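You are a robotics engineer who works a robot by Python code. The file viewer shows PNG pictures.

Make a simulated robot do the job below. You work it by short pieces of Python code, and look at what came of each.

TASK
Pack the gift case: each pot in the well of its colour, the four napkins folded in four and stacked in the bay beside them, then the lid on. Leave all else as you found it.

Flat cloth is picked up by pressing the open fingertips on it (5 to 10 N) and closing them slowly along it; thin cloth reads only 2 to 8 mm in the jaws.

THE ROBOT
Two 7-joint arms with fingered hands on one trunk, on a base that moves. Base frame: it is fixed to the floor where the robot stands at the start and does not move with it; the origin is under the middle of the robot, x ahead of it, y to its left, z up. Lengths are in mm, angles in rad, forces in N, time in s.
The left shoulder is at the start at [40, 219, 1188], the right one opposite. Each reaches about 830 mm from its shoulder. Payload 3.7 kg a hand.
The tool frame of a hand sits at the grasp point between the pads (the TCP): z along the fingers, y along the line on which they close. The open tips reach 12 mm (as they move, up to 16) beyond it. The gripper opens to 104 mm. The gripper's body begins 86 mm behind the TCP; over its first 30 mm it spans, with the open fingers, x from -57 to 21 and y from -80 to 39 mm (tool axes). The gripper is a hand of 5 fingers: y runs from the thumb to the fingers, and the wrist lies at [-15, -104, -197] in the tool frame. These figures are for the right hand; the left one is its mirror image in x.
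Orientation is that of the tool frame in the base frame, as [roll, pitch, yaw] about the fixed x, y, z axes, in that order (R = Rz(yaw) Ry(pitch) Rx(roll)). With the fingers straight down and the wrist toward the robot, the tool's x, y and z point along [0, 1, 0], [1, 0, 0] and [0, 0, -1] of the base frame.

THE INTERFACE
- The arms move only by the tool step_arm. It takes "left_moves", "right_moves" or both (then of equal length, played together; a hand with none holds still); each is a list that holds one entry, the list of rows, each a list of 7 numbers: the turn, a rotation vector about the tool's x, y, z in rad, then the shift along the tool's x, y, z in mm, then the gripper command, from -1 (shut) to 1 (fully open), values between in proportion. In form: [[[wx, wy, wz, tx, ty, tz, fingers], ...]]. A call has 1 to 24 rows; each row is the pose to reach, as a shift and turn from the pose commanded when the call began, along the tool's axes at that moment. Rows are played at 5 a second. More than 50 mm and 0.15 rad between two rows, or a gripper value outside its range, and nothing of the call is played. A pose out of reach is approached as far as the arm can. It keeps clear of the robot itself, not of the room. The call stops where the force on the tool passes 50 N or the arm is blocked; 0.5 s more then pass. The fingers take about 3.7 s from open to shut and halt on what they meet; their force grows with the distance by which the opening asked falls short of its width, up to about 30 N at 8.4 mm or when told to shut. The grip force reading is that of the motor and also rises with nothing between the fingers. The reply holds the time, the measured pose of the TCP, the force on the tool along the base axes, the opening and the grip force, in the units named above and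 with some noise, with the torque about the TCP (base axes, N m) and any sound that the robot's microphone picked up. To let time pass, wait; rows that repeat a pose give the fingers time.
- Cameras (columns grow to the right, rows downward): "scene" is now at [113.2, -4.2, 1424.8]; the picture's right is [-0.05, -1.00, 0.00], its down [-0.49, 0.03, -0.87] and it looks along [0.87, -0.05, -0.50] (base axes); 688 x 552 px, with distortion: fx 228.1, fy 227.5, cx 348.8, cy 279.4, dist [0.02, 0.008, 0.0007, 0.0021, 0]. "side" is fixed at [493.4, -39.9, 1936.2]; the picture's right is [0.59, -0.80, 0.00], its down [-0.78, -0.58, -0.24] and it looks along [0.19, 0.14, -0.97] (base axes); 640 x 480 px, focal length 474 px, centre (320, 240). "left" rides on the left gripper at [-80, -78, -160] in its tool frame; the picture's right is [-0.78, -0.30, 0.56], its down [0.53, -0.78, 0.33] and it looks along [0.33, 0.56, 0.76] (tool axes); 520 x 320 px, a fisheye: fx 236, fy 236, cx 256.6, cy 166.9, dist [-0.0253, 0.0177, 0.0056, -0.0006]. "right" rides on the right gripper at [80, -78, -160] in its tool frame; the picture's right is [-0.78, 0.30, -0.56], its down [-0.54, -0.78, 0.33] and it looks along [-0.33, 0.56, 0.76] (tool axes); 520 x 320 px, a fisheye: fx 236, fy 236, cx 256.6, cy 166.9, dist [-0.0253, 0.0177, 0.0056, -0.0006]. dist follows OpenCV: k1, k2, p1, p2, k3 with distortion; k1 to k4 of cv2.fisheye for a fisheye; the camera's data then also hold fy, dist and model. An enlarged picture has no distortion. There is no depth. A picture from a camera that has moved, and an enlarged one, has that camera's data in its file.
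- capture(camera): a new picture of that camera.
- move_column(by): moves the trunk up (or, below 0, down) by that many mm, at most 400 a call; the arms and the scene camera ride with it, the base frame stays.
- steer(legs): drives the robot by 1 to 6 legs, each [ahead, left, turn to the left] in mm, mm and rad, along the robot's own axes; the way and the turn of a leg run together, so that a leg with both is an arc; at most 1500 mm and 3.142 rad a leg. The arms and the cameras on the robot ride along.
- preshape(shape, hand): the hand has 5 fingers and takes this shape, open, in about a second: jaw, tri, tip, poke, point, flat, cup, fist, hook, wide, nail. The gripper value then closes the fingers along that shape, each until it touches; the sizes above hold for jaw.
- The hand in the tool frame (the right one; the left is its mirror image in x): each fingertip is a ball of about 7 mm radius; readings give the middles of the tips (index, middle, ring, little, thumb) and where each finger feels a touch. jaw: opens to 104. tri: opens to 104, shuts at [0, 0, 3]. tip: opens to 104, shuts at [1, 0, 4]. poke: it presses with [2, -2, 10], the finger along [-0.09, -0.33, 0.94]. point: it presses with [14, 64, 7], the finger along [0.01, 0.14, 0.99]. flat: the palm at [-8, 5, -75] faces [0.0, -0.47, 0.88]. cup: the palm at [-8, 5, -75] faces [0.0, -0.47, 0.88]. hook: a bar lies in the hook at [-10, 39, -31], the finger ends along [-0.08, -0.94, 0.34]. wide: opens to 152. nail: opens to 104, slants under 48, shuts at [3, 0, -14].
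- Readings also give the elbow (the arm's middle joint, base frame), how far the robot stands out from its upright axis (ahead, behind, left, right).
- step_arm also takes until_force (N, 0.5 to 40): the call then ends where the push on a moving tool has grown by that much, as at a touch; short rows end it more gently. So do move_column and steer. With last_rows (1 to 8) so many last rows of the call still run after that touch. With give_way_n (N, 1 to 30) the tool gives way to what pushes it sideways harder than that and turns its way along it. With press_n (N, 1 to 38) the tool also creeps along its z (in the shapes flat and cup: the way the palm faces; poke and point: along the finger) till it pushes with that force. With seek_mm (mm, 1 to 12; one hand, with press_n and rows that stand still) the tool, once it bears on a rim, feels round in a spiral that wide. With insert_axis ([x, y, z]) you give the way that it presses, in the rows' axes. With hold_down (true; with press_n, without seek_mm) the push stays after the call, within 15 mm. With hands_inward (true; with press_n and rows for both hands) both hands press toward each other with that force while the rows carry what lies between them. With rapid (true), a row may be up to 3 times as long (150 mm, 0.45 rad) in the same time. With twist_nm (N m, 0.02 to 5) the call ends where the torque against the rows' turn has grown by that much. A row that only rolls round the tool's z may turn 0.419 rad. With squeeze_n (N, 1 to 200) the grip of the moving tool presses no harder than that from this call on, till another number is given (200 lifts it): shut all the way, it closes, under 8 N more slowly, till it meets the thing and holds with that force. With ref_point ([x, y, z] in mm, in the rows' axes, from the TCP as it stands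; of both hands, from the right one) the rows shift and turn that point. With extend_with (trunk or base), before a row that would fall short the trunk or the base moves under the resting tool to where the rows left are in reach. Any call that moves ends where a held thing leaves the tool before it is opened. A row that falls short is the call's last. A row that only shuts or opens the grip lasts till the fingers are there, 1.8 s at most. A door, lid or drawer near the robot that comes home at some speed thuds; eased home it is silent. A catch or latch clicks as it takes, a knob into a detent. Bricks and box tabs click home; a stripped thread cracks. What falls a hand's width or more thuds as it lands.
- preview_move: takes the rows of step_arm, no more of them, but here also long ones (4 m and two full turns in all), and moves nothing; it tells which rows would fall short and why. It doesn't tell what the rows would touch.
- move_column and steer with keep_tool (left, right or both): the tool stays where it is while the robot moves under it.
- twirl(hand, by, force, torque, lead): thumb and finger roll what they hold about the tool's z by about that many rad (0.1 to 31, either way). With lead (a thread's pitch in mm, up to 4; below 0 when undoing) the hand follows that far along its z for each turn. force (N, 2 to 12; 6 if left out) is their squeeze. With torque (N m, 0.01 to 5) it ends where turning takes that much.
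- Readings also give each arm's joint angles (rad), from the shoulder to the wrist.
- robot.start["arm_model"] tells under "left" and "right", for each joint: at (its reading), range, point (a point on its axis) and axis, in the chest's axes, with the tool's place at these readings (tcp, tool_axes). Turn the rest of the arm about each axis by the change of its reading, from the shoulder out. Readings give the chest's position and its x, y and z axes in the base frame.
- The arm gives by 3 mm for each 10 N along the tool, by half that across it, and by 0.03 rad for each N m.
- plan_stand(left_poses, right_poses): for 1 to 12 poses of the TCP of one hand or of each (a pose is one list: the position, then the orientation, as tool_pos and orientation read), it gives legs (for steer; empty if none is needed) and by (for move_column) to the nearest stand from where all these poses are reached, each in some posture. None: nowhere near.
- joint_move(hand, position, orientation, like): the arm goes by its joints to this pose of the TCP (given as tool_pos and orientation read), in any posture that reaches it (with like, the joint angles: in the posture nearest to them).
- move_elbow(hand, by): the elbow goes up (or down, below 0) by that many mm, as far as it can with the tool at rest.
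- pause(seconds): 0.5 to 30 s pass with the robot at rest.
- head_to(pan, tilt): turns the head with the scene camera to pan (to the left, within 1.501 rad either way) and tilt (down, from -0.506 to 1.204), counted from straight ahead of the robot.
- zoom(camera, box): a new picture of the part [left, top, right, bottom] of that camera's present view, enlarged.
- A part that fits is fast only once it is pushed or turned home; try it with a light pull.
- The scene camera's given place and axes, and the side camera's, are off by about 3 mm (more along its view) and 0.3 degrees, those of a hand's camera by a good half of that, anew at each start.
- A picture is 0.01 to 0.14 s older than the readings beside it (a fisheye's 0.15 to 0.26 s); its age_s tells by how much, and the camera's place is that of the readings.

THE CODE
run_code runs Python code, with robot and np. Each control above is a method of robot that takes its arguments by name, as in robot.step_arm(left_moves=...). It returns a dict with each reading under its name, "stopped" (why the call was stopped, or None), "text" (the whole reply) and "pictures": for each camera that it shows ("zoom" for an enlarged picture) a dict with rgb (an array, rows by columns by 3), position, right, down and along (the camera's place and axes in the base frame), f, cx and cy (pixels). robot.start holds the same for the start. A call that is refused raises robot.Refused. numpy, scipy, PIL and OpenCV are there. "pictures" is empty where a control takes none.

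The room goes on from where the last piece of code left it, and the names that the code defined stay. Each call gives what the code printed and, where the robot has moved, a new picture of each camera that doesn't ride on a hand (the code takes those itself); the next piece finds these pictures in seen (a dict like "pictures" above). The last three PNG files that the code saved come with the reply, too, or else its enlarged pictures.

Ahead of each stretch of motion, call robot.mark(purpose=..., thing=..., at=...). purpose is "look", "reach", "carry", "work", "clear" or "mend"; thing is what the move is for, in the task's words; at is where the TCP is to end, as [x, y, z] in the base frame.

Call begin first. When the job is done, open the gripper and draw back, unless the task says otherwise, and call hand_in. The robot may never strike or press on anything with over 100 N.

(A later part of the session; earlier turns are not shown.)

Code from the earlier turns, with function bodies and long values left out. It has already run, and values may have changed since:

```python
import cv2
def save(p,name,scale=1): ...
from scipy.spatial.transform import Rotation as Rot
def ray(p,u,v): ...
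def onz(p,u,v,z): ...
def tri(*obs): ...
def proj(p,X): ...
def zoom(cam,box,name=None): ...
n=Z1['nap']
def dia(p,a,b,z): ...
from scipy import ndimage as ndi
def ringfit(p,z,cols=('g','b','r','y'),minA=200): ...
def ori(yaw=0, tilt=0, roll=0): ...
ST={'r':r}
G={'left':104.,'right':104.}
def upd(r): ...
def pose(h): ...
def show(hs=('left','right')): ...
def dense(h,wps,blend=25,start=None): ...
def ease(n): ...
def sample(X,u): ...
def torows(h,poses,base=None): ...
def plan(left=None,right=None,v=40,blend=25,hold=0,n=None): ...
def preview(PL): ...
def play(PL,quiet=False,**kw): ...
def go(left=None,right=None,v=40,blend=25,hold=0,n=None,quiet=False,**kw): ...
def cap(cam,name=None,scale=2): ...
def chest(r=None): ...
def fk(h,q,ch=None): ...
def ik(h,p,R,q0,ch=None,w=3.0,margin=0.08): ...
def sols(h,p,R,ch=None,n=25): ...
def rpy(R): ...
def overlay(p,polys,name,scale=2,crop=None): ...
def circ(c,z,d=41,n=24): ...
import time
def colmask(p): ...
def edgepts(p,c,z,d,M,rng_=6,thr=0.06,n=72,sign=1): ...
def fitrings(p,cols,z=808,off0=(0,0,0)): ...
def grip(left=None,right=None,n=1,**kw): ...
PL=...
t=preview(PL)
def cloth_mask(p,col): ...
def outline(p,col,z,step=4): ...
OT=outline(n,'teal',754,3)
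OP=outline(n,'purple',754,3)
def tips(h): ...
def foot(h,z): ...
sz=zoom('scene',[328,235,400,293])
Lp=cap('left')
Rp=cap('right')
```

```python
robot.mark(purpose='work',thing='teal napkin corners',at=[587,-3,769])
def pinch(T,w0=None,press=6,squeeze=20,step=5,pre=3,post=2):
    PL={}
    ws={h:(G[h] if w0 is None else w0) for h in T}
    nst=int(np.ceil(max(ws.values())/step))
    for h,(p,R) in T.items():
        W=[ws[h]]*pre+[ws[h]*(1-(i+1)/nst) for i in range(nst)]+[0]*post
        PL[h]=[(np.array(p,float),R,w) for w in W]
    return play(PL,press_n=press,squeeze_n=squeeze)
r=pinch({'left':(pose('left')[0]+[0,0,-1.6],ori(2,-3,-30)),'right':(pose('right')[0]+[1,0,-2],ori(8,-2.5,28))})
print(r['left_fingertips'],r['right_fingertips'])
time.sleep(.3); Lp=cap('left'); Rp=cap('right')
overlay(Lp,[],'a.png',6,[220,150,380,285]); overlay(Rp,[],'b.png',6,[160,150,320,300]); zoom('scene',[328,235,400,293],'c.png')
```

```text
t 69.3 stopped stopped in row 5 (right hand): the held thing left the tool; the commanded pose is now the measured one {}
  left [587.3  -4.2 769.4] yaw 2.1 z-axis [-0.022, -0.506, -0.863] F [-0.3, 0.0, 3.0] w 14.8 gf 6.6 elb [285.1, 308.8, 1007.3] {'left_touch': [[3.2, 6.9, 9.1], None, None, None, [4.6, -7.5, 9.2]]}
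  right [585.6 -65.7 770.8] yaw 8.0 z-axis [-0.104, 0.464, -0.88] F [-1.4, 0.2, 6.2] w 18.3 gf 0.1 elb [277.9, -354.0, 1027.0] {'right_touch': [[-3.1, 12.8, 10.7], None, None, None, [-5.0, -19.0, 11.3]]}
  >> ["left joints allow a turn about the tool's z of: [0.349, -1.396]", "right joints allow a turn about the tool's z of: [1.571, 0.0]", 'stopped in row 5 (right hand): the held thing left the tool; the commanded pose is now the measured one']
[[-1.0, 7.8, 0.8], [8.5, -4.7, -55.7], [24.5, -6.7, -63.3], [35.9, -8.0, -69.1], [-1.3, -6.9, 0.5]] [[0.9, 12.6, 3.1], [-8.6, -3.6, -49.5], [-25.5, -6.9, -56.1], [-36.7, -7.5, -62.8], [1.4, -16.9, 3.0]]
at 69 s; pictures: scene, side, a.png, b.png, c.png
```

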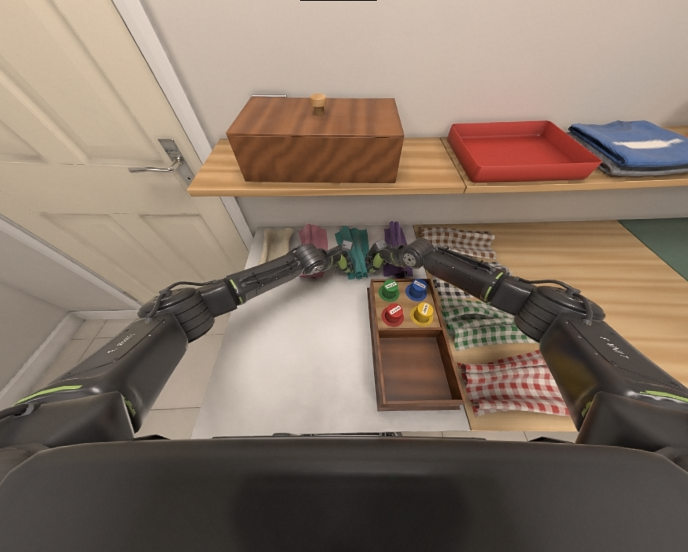

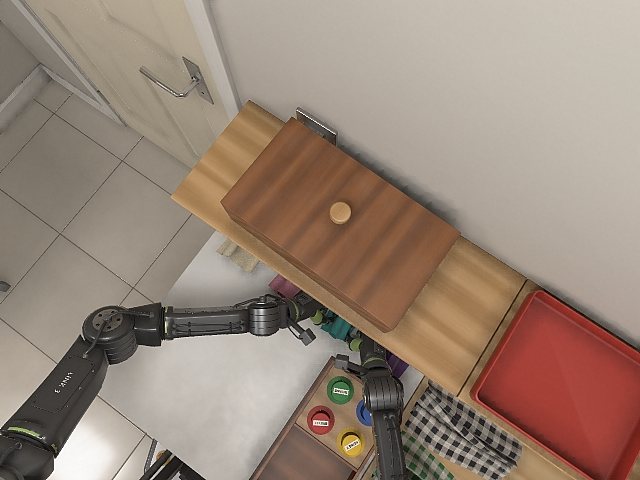

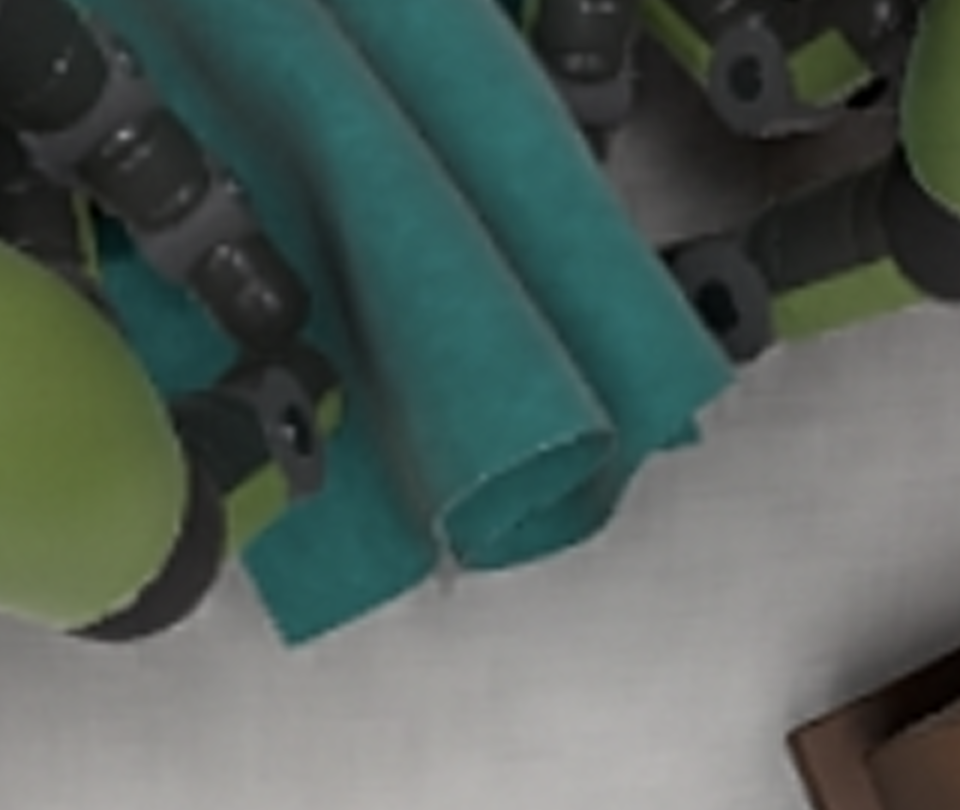

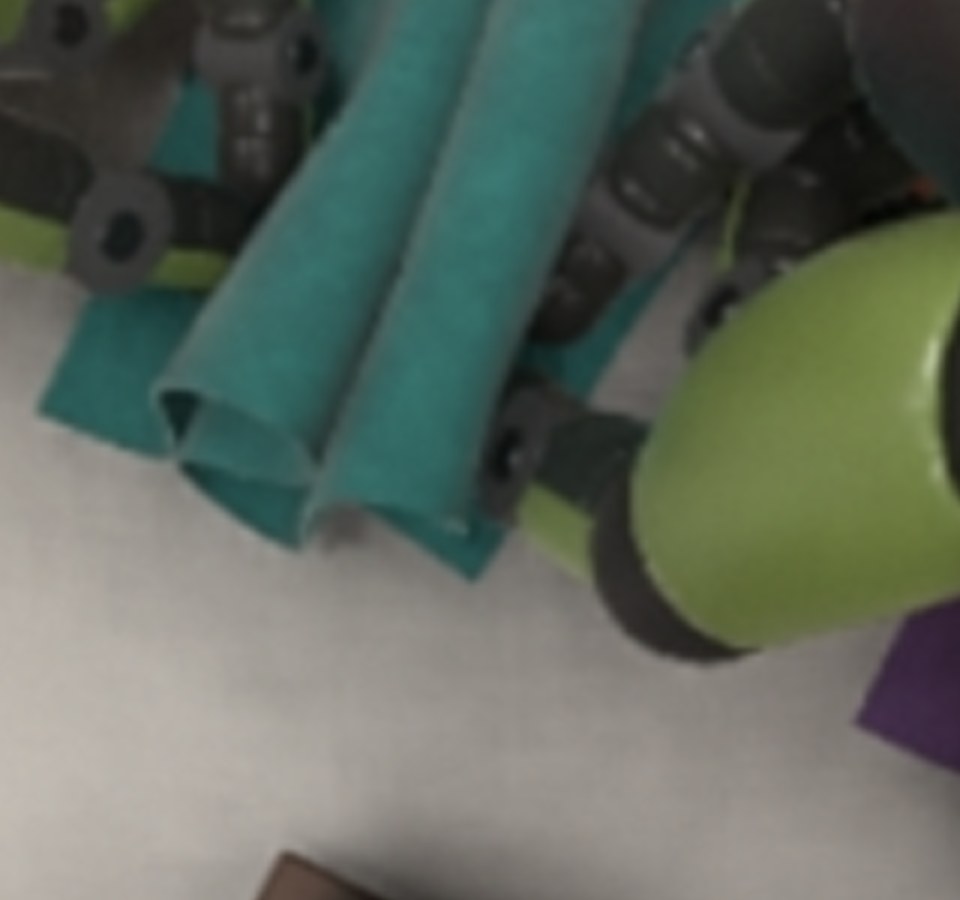

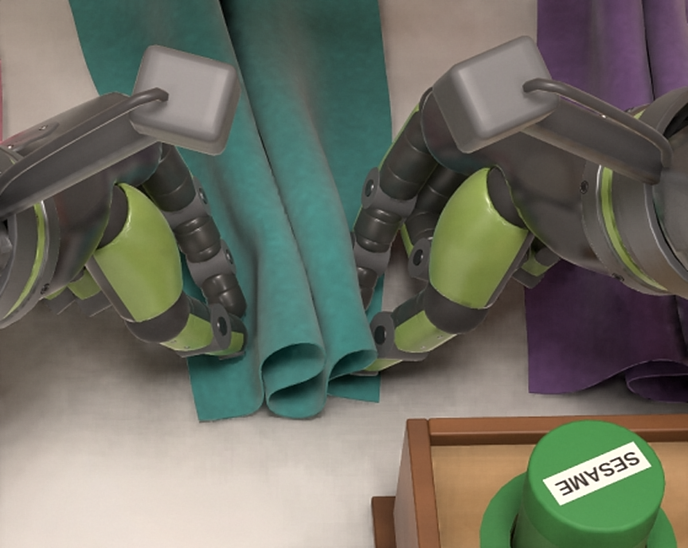

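```python
robot.mark(purpose='carry',thing='teal napkin',at=[470,95,769])
G['left']=14; G['right']=18
zl=pose('left')[0][2]; zr=pose('right')[0][2]
PL=plan(left=[([550,44,zl],ori(2,-3,-30)),([505,82,zl],),([455,100,zl],)],right=[([562,-17,zr],ori(8,-2.5,28)),([518,17,zr],),([460,22,zr],)],v=14,blend=25)
t=preview(PL); print(t,len(PL['left']))
if 'every row' in t:
    play(PL,press_n=5)
    time.sleep(.3); Lp=cap('left','a.png'); zoom('scene',[270,215,420,335],'c.png')
```

```text
every row is in reach
left fingertips at the last pose, as now bent (base frame): [[463.0, 99.0, 766.0], [452.0, 136.0, 812.0], [449.0, 153.0, 811.0], [447.0, 166.0, 810.0], [448.0, 99.0, 769.0]]
right fingertips at the last pose, as now bent (base frame): [[471.0, 25.0, 765.0], [462.0, -10.0, 808.0], [461.0, -27.0, 806.0], [462.0, -40.0, 807.0], [442.0, 21.0, 766.0]] 15
t 72.8 stopped None {}
  left [458.9  94.9 770. ] yaw 1.7 z-axis [-0.015, -0.508, -0.861] F [4.2, -1.7, 13.5] w 11.9 gf 0.5 elb [183.1, 432.9, 1003.0] {'left_touch': [[3.4, 10.9, 11.0], None, None, None, [5.5, -12.5, 10.8]]}
  right [459.7  20.7 771.1] yaw 7.7 z-axis [-0.1, 0.458, -0.883] F [0.3, 0.1, 1.3] w 20.0 gf 0.1 elb [233.1, -352.0, 972.9] {'right_touch': [[-4.6, 15.9, 11.0], None, None, None, None]}
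  >> ["left joints allow a turn about the tool's z of: [5.934, -2.443]", "right joints allow a turn about the tool's z of: [2.793, -0.524]"]
at 73 s; pictures: scene, side, a.png, c.png
```

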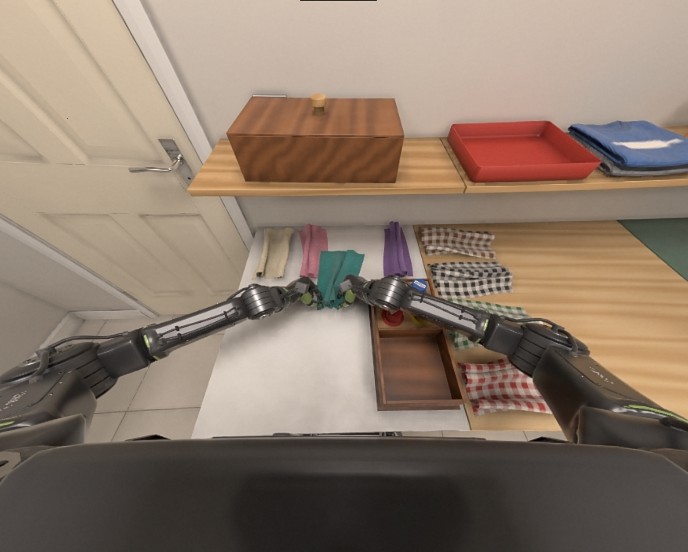

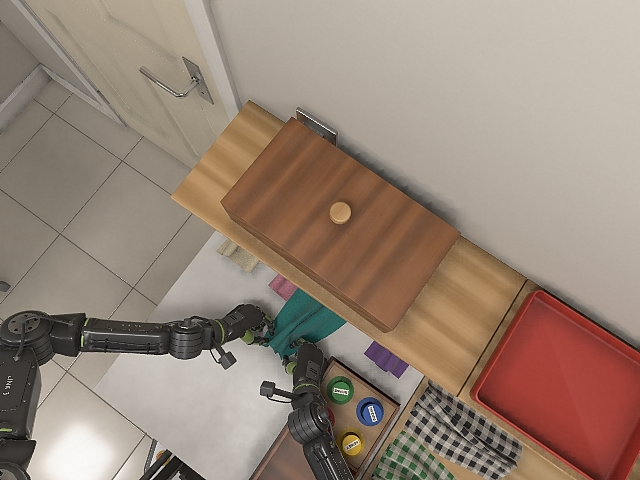

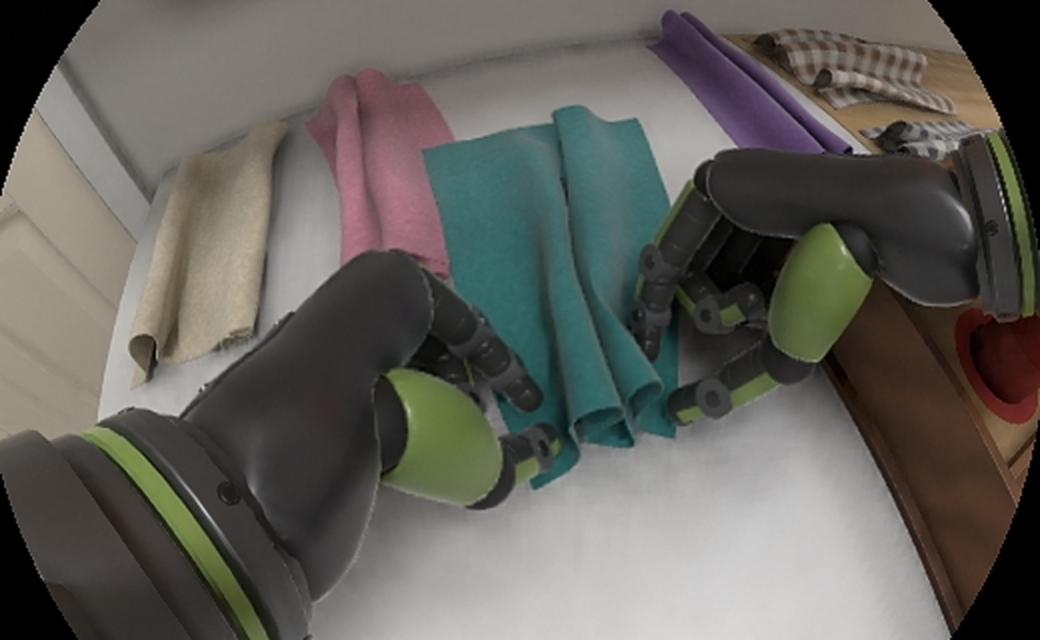

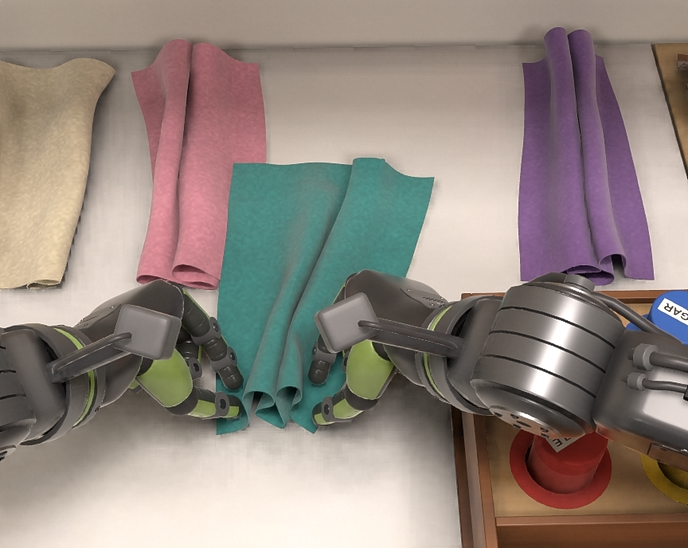

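```python
print(ST['r']['text'])
Rp=cap('right'); Lp=cap('left')
overlay(Lp,[],'a.png',6,[220,150,380,285]); overlay(Rp,[],'b.png',6,[160,150,320,300]); sz=zoom('scene',[290,240,380,320],'c.png')
```

```text
time_s: 72.8
left_tool_pos: [458.9, 94.9, 770.0]
left_orientation: [-3.101, 0.532, 1.621]
left_ft_force: [4.2, -1.7, 13.5]
left_wrist_torque: [-0.03, -0.16, -0.02]
left_width: 11.9
left_grasp_force: 0.5
left_shape: tip
left_fingertips: [[-1.3, 10.6, 3.1], [7.8, -3.2, -48.7], [25.5, -6.3, -56.7], [36.3, -7.8, -62.9], [-0.8, -11.2, 2.0]]
left_touch: [[3.4, 10.9, 11.0], -, -, -, [5.5, -12.5, 10.8]]
left_joint angles: [0.628, 0.799, -1.213, 1.833, 0.429, -0.695, 1.438]
left_elbow: [183.1, 432.9, 1003.0]
right_tool_pos: [459.7, 20.7, 771.1]
right_orientation: [-3.094, -0.486, 1.683]
right_ft_force: [0.3, 0.1, 1.3]
right_wrist_torque: [0.0, -0.02, -0.03]
right_width: 20.0
right_grasp_force: 0.1
right_shape: tip
right_fingertips: [[0.5, 15.6, 3.1], [-7.7, -3.8, -46.9], [-25.0, -6.7, -55.1], [-37.2, -7.5, -62.0], [-0.1, -15.6, 2.6]]
right_touch: [[-4.6, 15.9, 11.0], -, -, -, -]
right_joint angles: [0.71, 0.49, -1.262, 1.698, 0.456, -0.836, 1.299]
right_elbow: [233.1, -352.0, 972.9]
left joints allow a turn about the tool's z of: [5.934, -2.443]
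right joints allow a turn about the tool's z of: [2.793, -0.524]
trunk travel left (down, up): [-425.0, 46.0]
robot x, y, heading: [-1.4, -1.4, 0.001]
stands out: [510.0, 330.0, 510.0, 420.0]
chest position: [1.5, 0.1, 1187.9]
chest axes: [[1.0, 0.0, -0.0011], [0.0, 1.0, 0.0], [0.0011, 0.0, 1.0]]
head pan, tilt: [0.002, 0.948]
at 73 s; pictures: a.png, b.png, c.png
```

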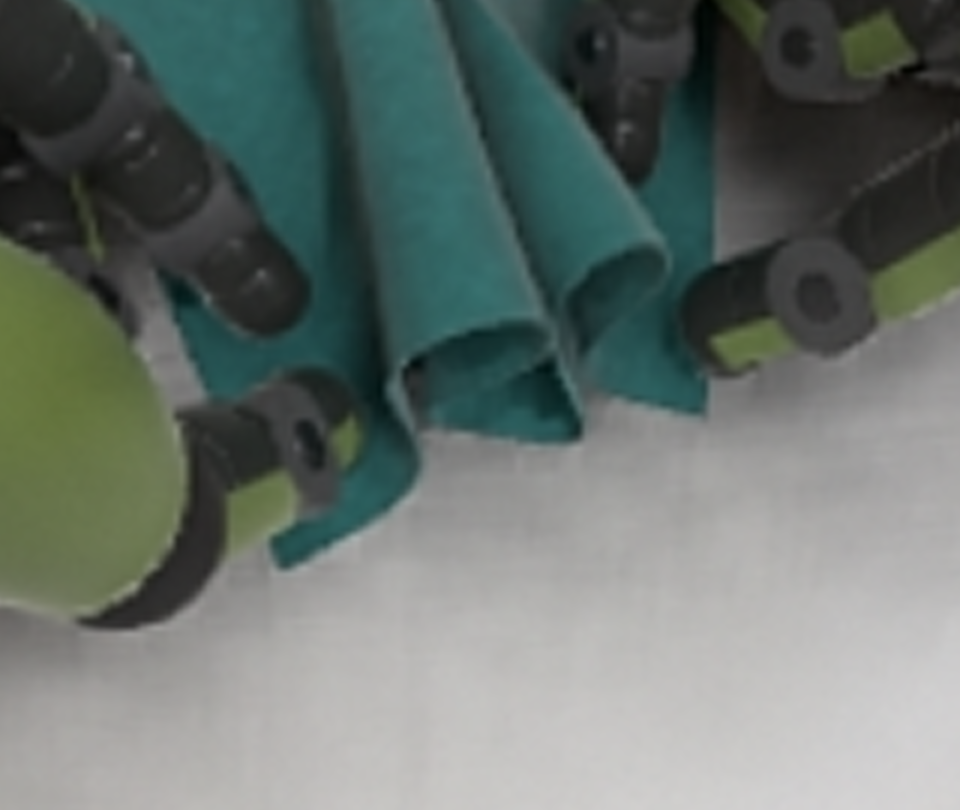

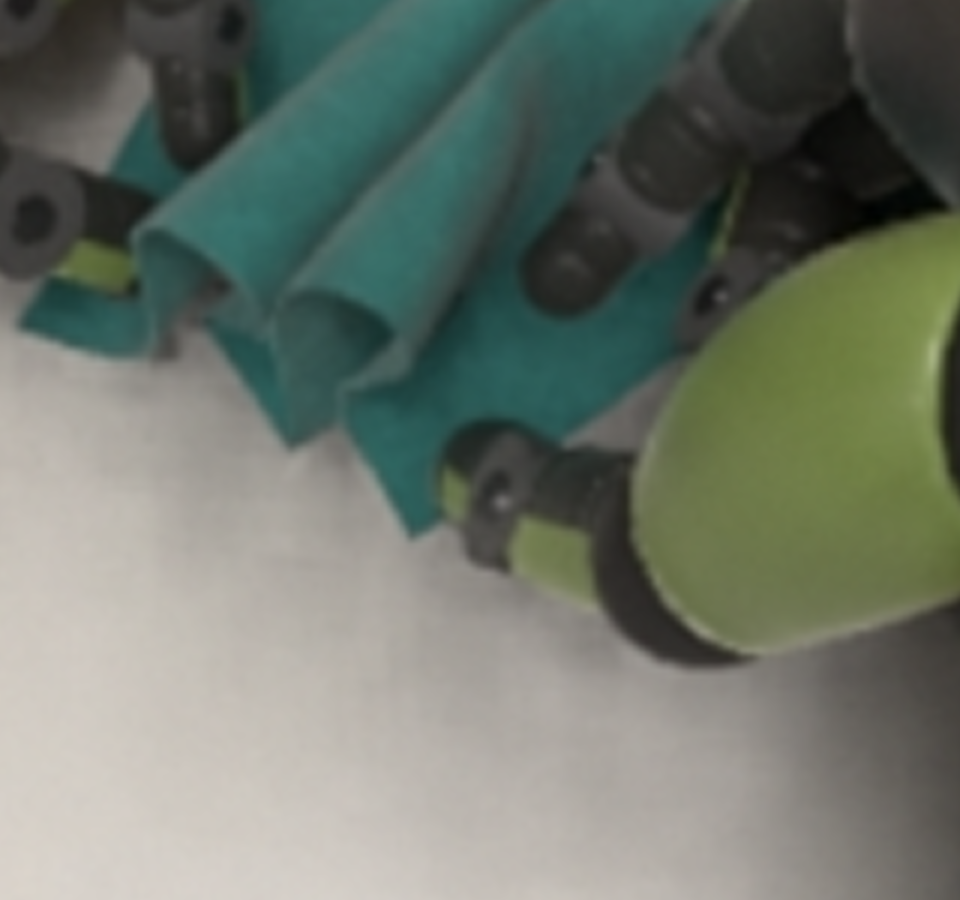

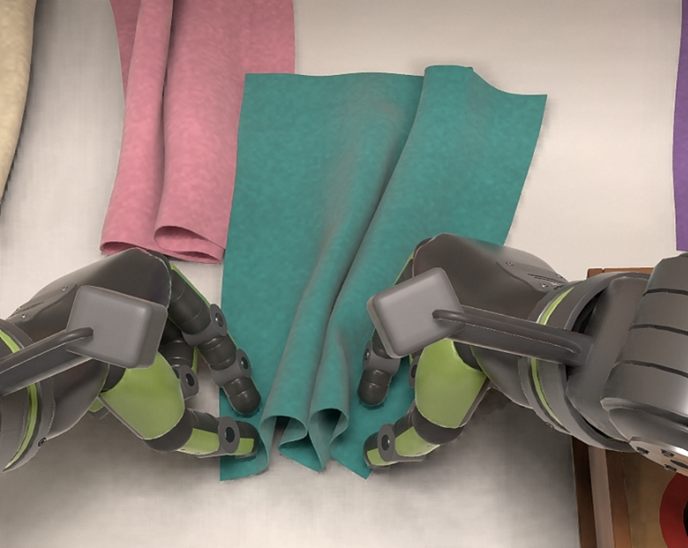

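```python
robot.mark(purpose='work',thing='teal napkin (spread flat)',at=[290,225,770])
zl=pose('left')[0][2]+2.5; zr=pose('right')[0][2]-1.2
PL=plan(left=[([448,98,zl],ori(2,-3,-30)),([400,122,zl],ori(2,-3,-27)),([335,205,zl],ori(0,-3,-18)),([285,225,zl],ori(0,-3,-14))],right=[([450,21,zr],ori(8,-2.5,28)),([410,22,zr],ori(6,-2.5,26)),([345,22,zr],ori(3,-2.5,18)),([292,20,zr],ori(0,-2.5,14))],v=14,blend=25)
t=preview(PL); print(t,len(PL['left']))
if 'every row' in t:
    play(PL,press_n=5)
    time.sleep(.3); Lp=cap('left','a.png'); zoom('scene',[230,245,400,381],'c.png')
```

```text
every row is in reach
left fingertips at the last pose, as now bent (base frame): [[291.0, 224.0, 765.0], [281.0, 245.0, 815.0], [278.0, 264.0, 819.0], [276.0, 276.0, 822.0], [270.0, 225.0, 768.0]]
right fingertips at the last pose, as now bent (base frame): [[307.0, 19.0, 766.0], [290.0, 0.0, 814.0], [287.0, -19.0, 818.0], [287.0, -32.0, 822.0], [276.0, 19.0, 768.0]] 18
t 76.8 stopped None {}
  left [281.3 224.9 769.9] yaw 0.2 z-axis [-0.06, -0.237, -0.97] F [1.7, -0.5, 6.9] w 12.5 gf 0.2 elb [71.0, 521.0, 1094.0] {'left_touch': [[3.6, 10.1, 9.8], None, None, None, None]}
  right [291.9  19.9 771.6] yaw 0.4 z-axis [-0.045, 0.24, -0.97] F [1.0, 0.5, 4.9] w 20.6 gf 0.1 elb [163.0, -331.1, 918.0] {'right_touch': [[-5.0, 17.2, 11.5], None, None, None, None]}
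  >> ["left joints allow a turn about the tool's z of: [0.524, -1.745]", "right joints allow a turn about the tool's z of: [0.873, -6.283]"]
at 77 s; pictures: scene, side, a.png, c.png
```

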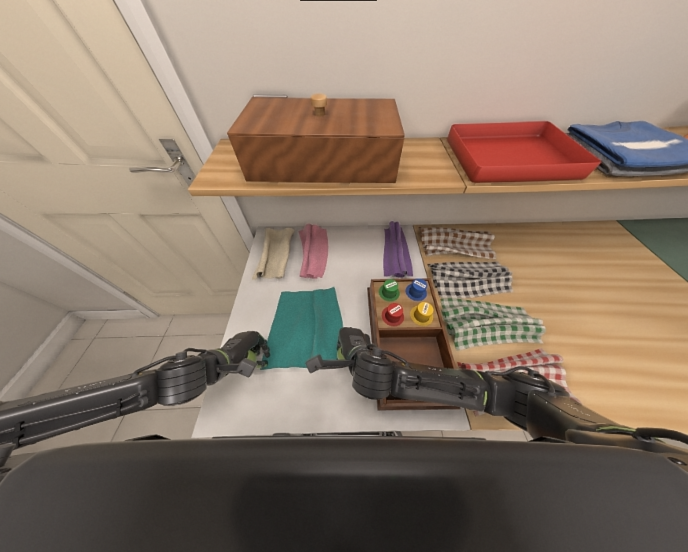

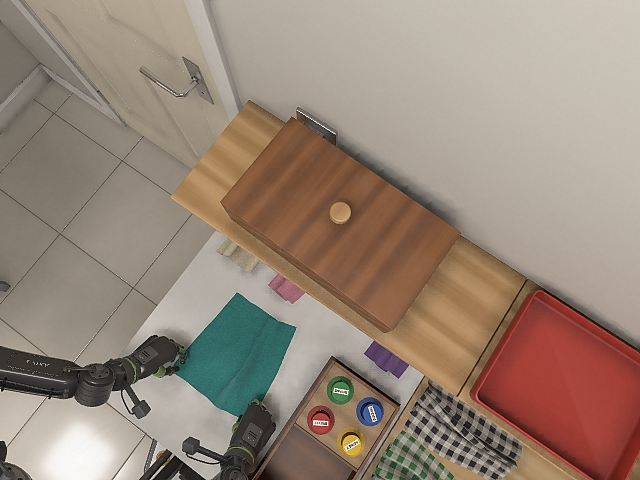

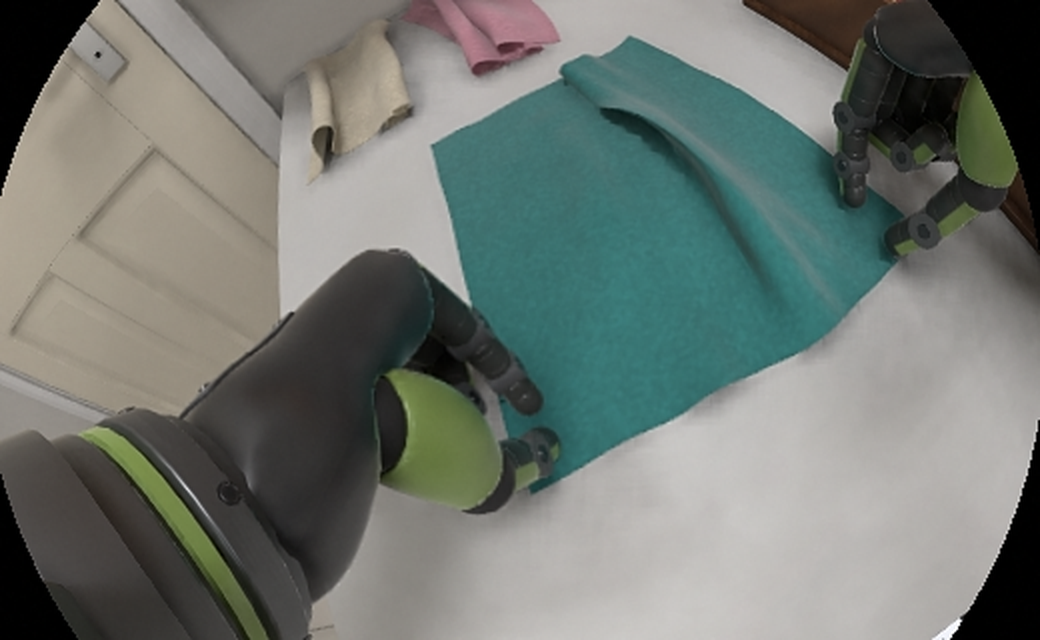

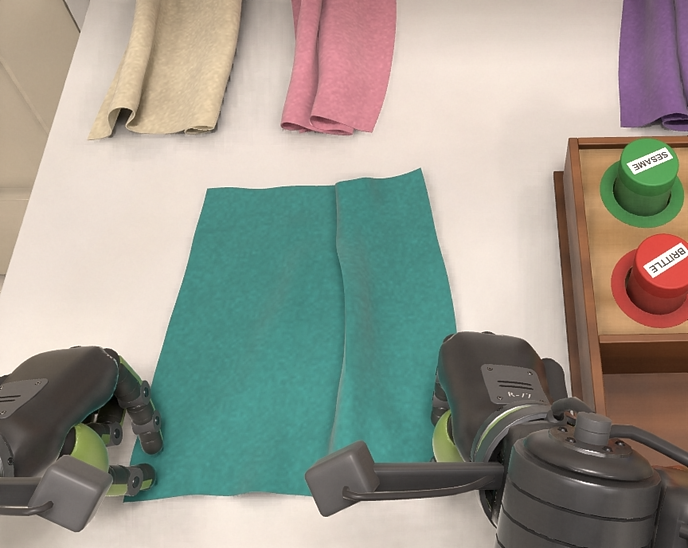

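```python
Rp=cap('right','r.png'); Lp=cap('left')
ZT=758
def quad(P):
    # four corners of an outline (base frame): near-left, near-right, far-right, far-left
    c=P[:,:2]; return np.array([c[np.argmax(c@np.array(d))] for d in ((-1,1),(-1,-1),(1,-1),(1,1))])
sz=zoom('scene',[230,245,400,381]); sdz=zoom('side',[150,280,330,430],'b.png')
for nm,p,z in (('scene',sz,754),('side',sdz,754),('left',Lp,ZT),('right',Rp,ZT)):
    print(nm,quad(outline(p,'teal',z,1)).round(1).tolist())
print(tips('left')[[0,4]],tips('right')[[0,4]])
```

```text
scene [[252.7, 236.7], [279.8, 34.2], [517.6, 51.1], [497.6, 223.6]]
side [[265.1, 232.1], [267.5, 25.4], [514.4, 48.2], [493.9, 220.0]]
left [[323.3, 304.2], [289.5, 9.0], [509.5, 51.8], [494.1, 222.3]]
right [[255.7, 228.3], [279.4, 4.1], [519.9, 43.3], [493.3, 213.4]]
[[290.32 222.74 766.67]
 [268.86 223.86 769.58]] [[308.11  21.44 767.21]
 [274.38  20.23 769.29]]
at 77 s; pictures: r.png, b.png
```

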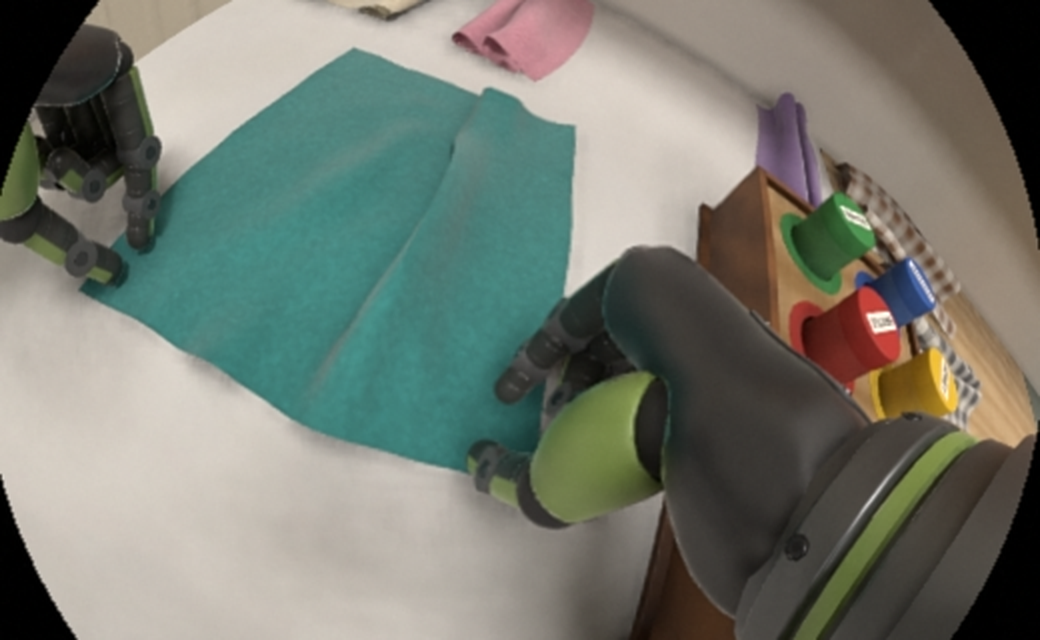

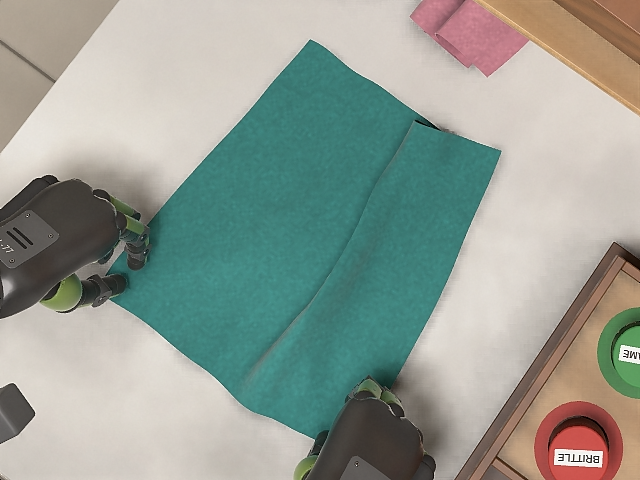

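```python
robot.mark(purpose='reach',thing='teal napkin near corners',at=[293,218,771])
pl=pose('left')[0]; pr=pose('right')[0]
RL=ori(-2,-1,-14); RR=ori(5,-1,14)
TL=np.array([293,218,772.5]); TR=np.array([311,19,773.5])
PL={'left':[(pl+[0,0,9],pose('left')[1],14),(TL*.4+pl*.6+[0,0,12],RL,24),(TL+[0,0,10],RL,34),(TL+[0,0,9],RL,44),(TL+[0,0,7],RL,44),(TL+[0,0,4],RL,44),(TL+[0,0,2],RL,44)],
    'right':[(pr+[0,0,9],pose('right')[1],18),(TR*.4+pr*.6+[0,0,12],RR,27),(TR+[0,0,10],RR,36),(TR+[0,0,9],RR,44),(TR+[0,0,7],RR,44),(TR+[0,0,4],RR,44),(TR+[0,0,2],RR,44)]}
play(PL)
time.sleep(.3); Lp=cap('left'); Rp=cap('right')
overlay(Lp,[],'a.png',6,[220,150,380,285]); overlay(Rp,[],'b.png',6,[160,150,320,300])
```

```text
t 79.3 stopped None {}
  left [292.2 217.5 771.7] yaw -1.9 z-axis [-0.028, -0.243, -0.97] F [-0.3, 0.5, 2.9] w 43.5 gf 0.0 elb [73.0, 519.0, 1088.1] {}
  right [310.7  17.8 773. ] yaw 4.6 z-axis [-0.039, 0.236, -0.971] F [-0.1, -0.4, -0.6] w 43.8 gf 0.1 elb [172.1, -340.2, 926.1] {}
  >> ["left joints allow a turn about the tool's z of: [0.524, -1.745]", "right joints allow a turn about the tool's z of: [0.873, -6.283]"]
at 79 s; pictures: scene, side, a.png, b.png
```

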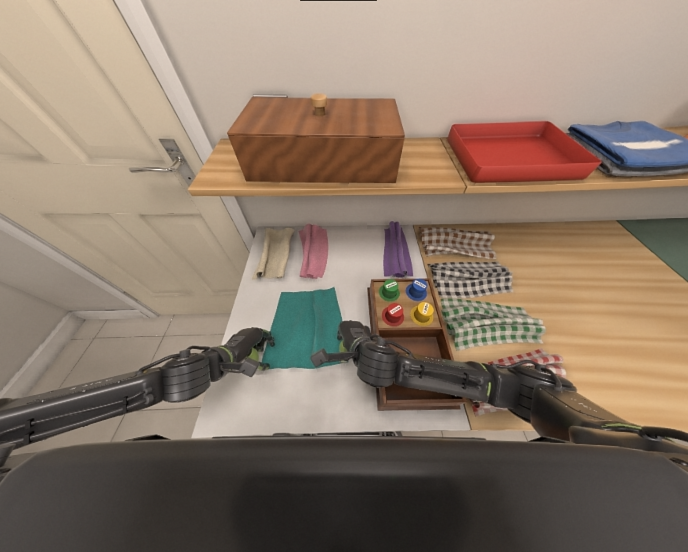

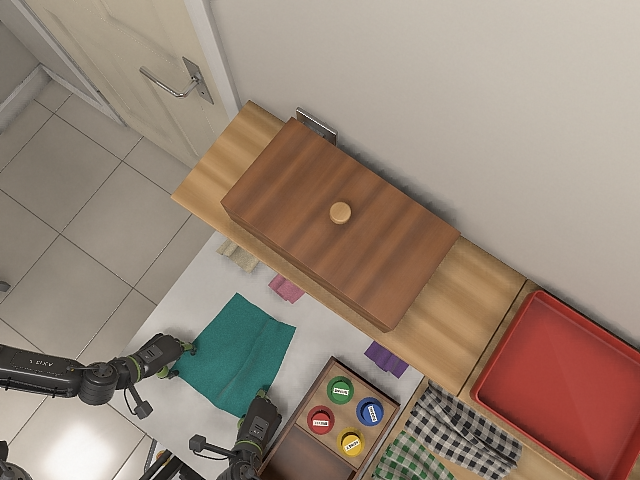

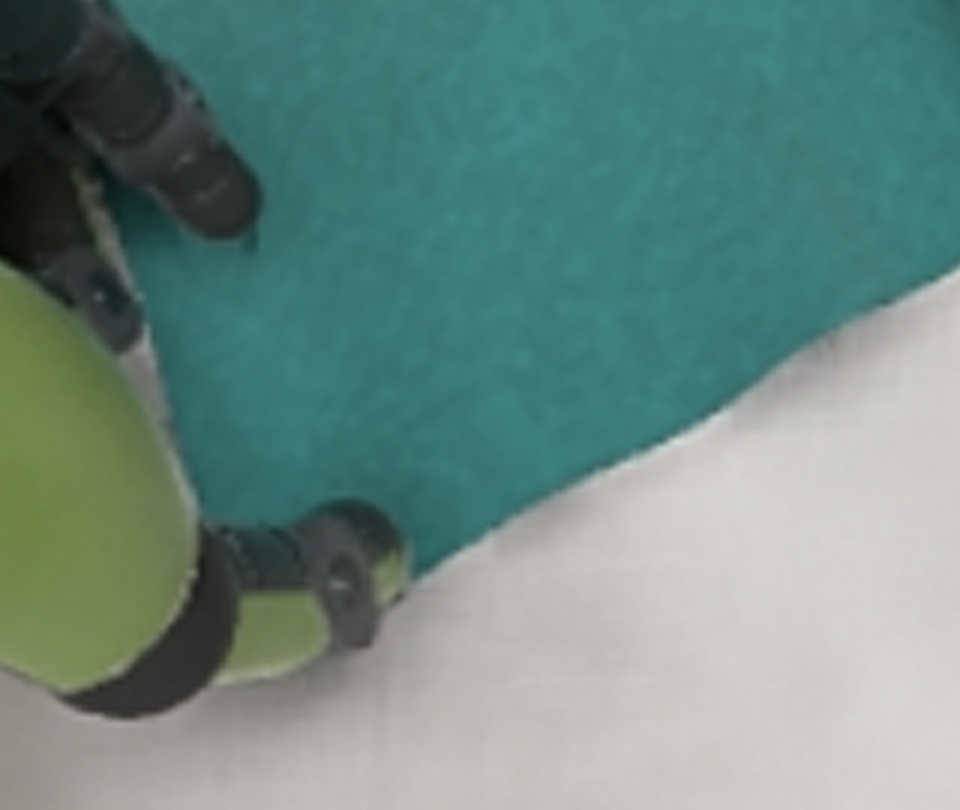

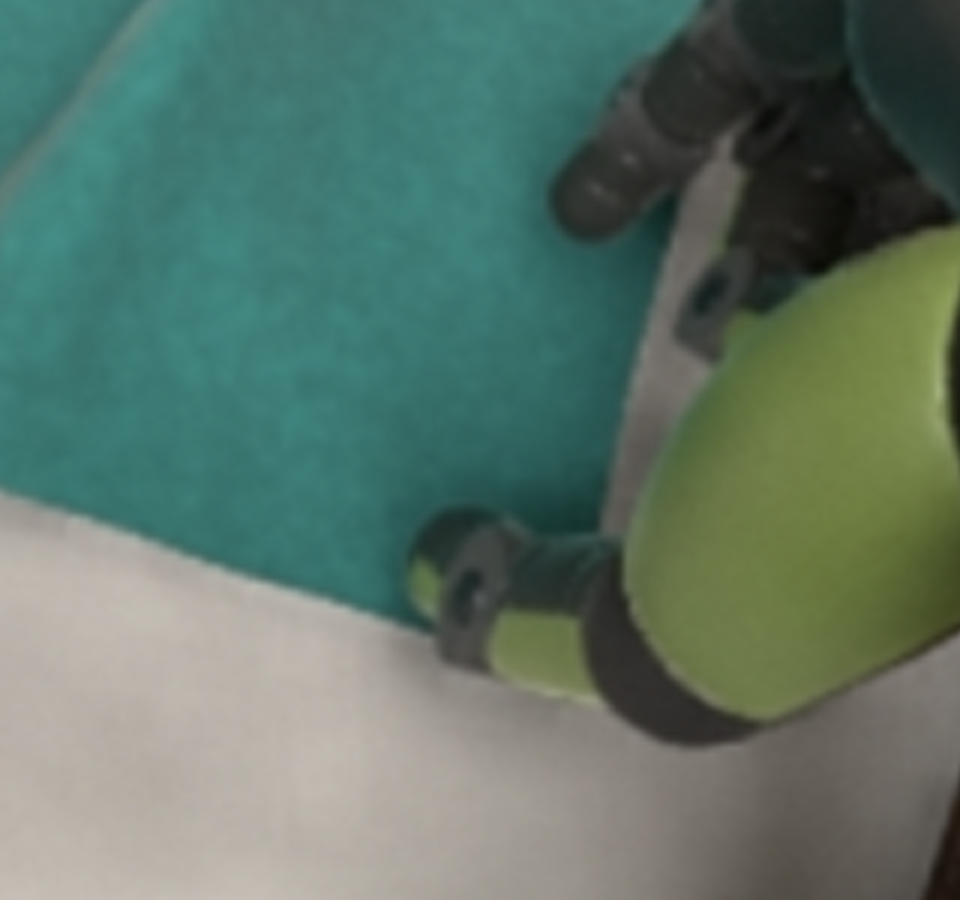

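```python
robot.mark(purpose='work',thing='teal napkin near corners',at=[293,218,770])
r=play({'left':[(pose('left')[0]+[1.5,0,-0.5],pose('left')[1],44)]*3,'right':[(pose('right')[0]+[0,0,-2],pose('right')[1],44)]*3},press_n=7,squeeze_n=200)
print(r['left_fingertips'],r['right_fingertips'])
if all(r.get(h+'_touch') and r[h+'_touch'][0] and r[h+'_touch'][4] for h in ('left','right')):
    r=pinch({h:pose(h) for h in ('left','right')},press=7,squeeze=200,step=4,pre=0,post=2)
    print(r['left_fingertips'],r['right_fingertips'])
time.sleep(.3); Lp=cap('left'); Rp=cap('right')
overlay(Lp,[],'a.png',6,[220,150,380,285]); overlay(Rp,[],'b.png',6,[160,150,320,300])
```

```text
t 80.4 stopped None {}
  left [293.5 217.2 771.4] yaw -1.9 z-axis [-0.024, -0.243, -0.97] F [-0.7, 1.1, 6.2] w 42.9 gf 0.1 elb [74.1, 518.0, 1086.9] {'left_touch': [[5.2, 29.5, 10.6], None, None, None, None]}
  right [311.6  19.3 771.6] yaw 4.6 z-axis [-0.027, 0.239, -0.971] F [-0.3, -1.4, 7.4] w 42.9 gf 0.1 elb [170.9, -340.0, 925.1] {'right_touch': [[-5.0, 29.1, 10.8], None, None, None, None]}
  >> ["left joints allow a turn about the tool's z of: [0.524, -1.745]", "right joints allow a turn about the tool's z of: [0.873, -6.283]"]
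[[0.0, 28.2, 3.9], [8.4, -3.6, -47.0], [24.3, -7.2, -55.4], [36.3, -8.5, -61.8], [0.1, -29.9, 2.7]] [[0.4, 27.9, 3.5], [-9.4, -3.8, -46.7], [-25.0, -6.7, -55.1], [-37.2, -7.5, -62.0], [0.0, -29.7, 3.5]]
at 80 s; pictures: scene, side, a.png, b.png
```

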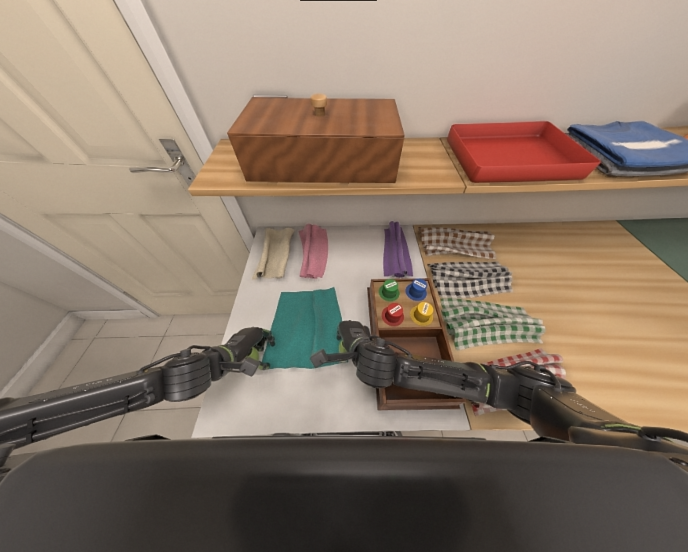

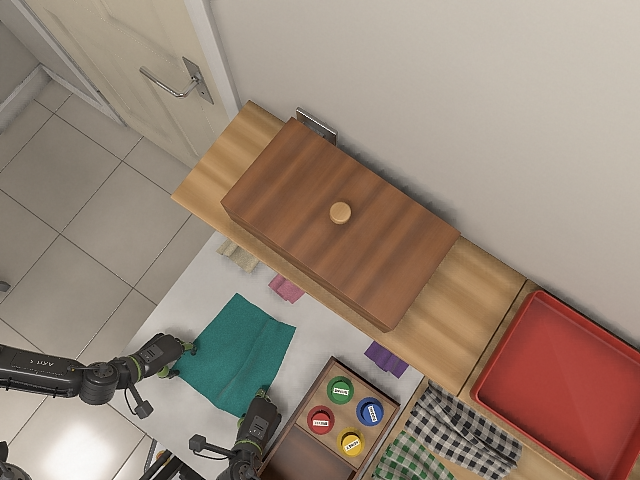

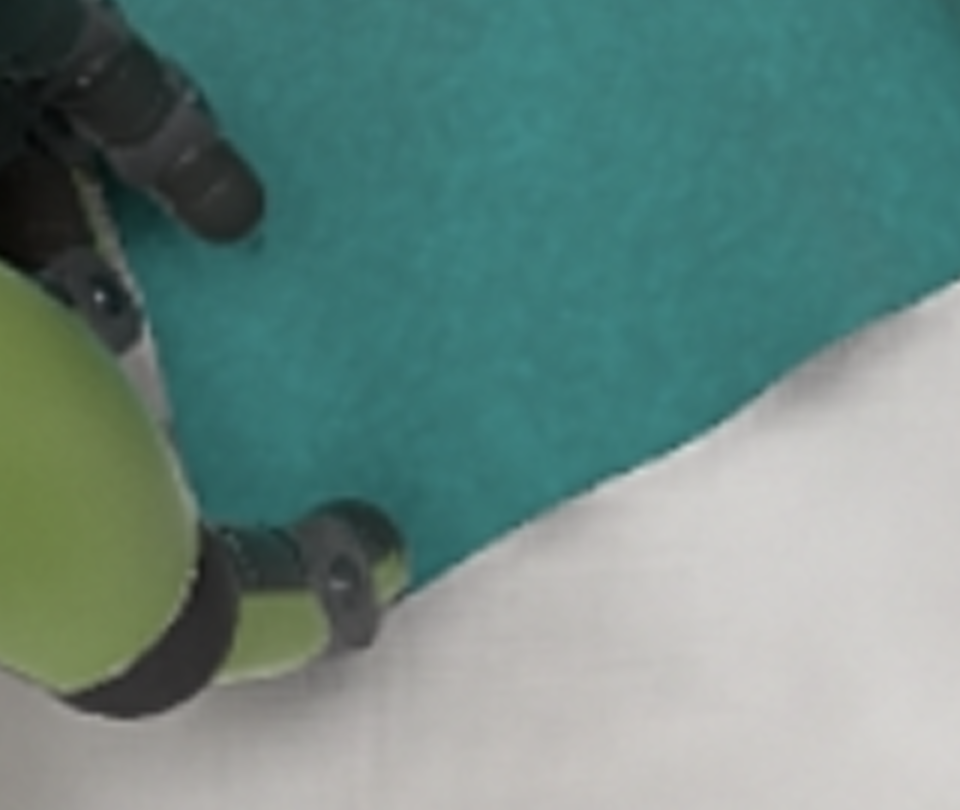

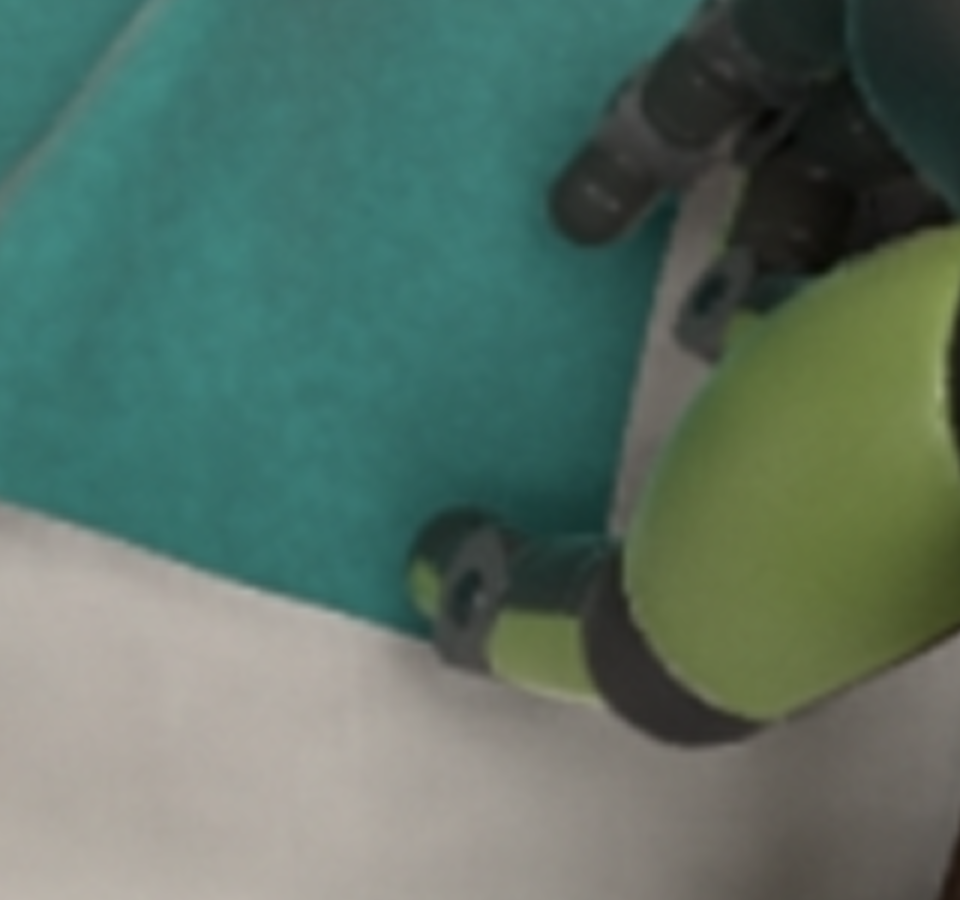

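```python
def tiltby(R,deg):
    # positive: thumb goes down, index up
    return R@Rot.from_rotvec([np.radians(-deg),0,0]).as_matrix()
print(ori(0,5)[:,2],tiltby(ori(0),5)[:,2])
def lever(h):
    r=ST['r']; p,R=pose(h); F=np.array(r.get(h+'_mean force',r[h+'_ft_force'])); T=np.array(r[h+'_wrist_torque'])
    Ft=R.T@F; Tt=R.T@T
    return Ft.round(1).tolist(),Tt.round(2).tolist(),round(1000*Tt[0]/Ft[2],1)
print(lever('left'),lever('right'))
r=play({h:[(pose(h)[0]+[0,0,-0.6],tiltby(pose(h)[1],1.3),44)]*2 for h in ('left','right')},press_n=7)
print(lever('left'),lever('right'))
if all(r.get(h+'_touch') and r[h+'_touch'][0] and r[h+'_touch'][4] for h in ('left','right')):
    r=pinch({h:pose(h) for h in ('left','right')},press=7,squeeze=200,step=4,pre=0,post=2)
    print(r['left_fingertips'],r['right_fingertips'])
time.sleep(.3); Lp=cap('left'); Rp=cap('right')
overlay(Lp,[],'a.png',6,[220,150,380,285]); overlay(Rp,[],'b.png',6,[160,150,320,300])
```

```text
[ 0.09  0.   -1.  ] [ 0.09  0.   -1.  ]
([-0.6, -0.5, -5.4], [-0.15, 0.02, 0.01], np.float64(28.3)) ([0.3, -0.3, -7.8], [-0.2, -0.04, 0.02], np.float64(25.5))
t 81.3 stopped None {}
  left [293.6 216.6 771. ] yaw -1.7 z-axis [-0.006, -0.239, -0.971] F [-0.3, 0.1, 6.7] w 44.4 gf 0.0 elb [71.9, 518.1, 1084.9] {'left_touch': [[5.4, 31.7, 11.4], None, None, None, [5.9, -33.2, 10.6]]}
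  right [310.8  19.5 771.5] yaw 4.7 z-axis [-0.014, 0.243, -0.97] F [-0.3, -1.2, 7.8] w 42.3 gf 0.0 elb [169.0, -341.1, 924.1] {'right_touch': [None, None, None, None, [-6.0, -32.2, 11.7]]}
  >> ["left joints allow a turn about the tool's z of: [0.698, -1.745]", "right joints allow a turn about the tool's z of: [1.047, -6.283]"]
([-1.5, -0.3, -6.5], [0.04, 0.01, 0.01], np.float64(-6.7)) ([0.8, -0.3, -7.9], [0.02, 0.0, -0.0], np.float64(-2.8))
at 81 s; pictures: scene, side, a.png, b.png
```

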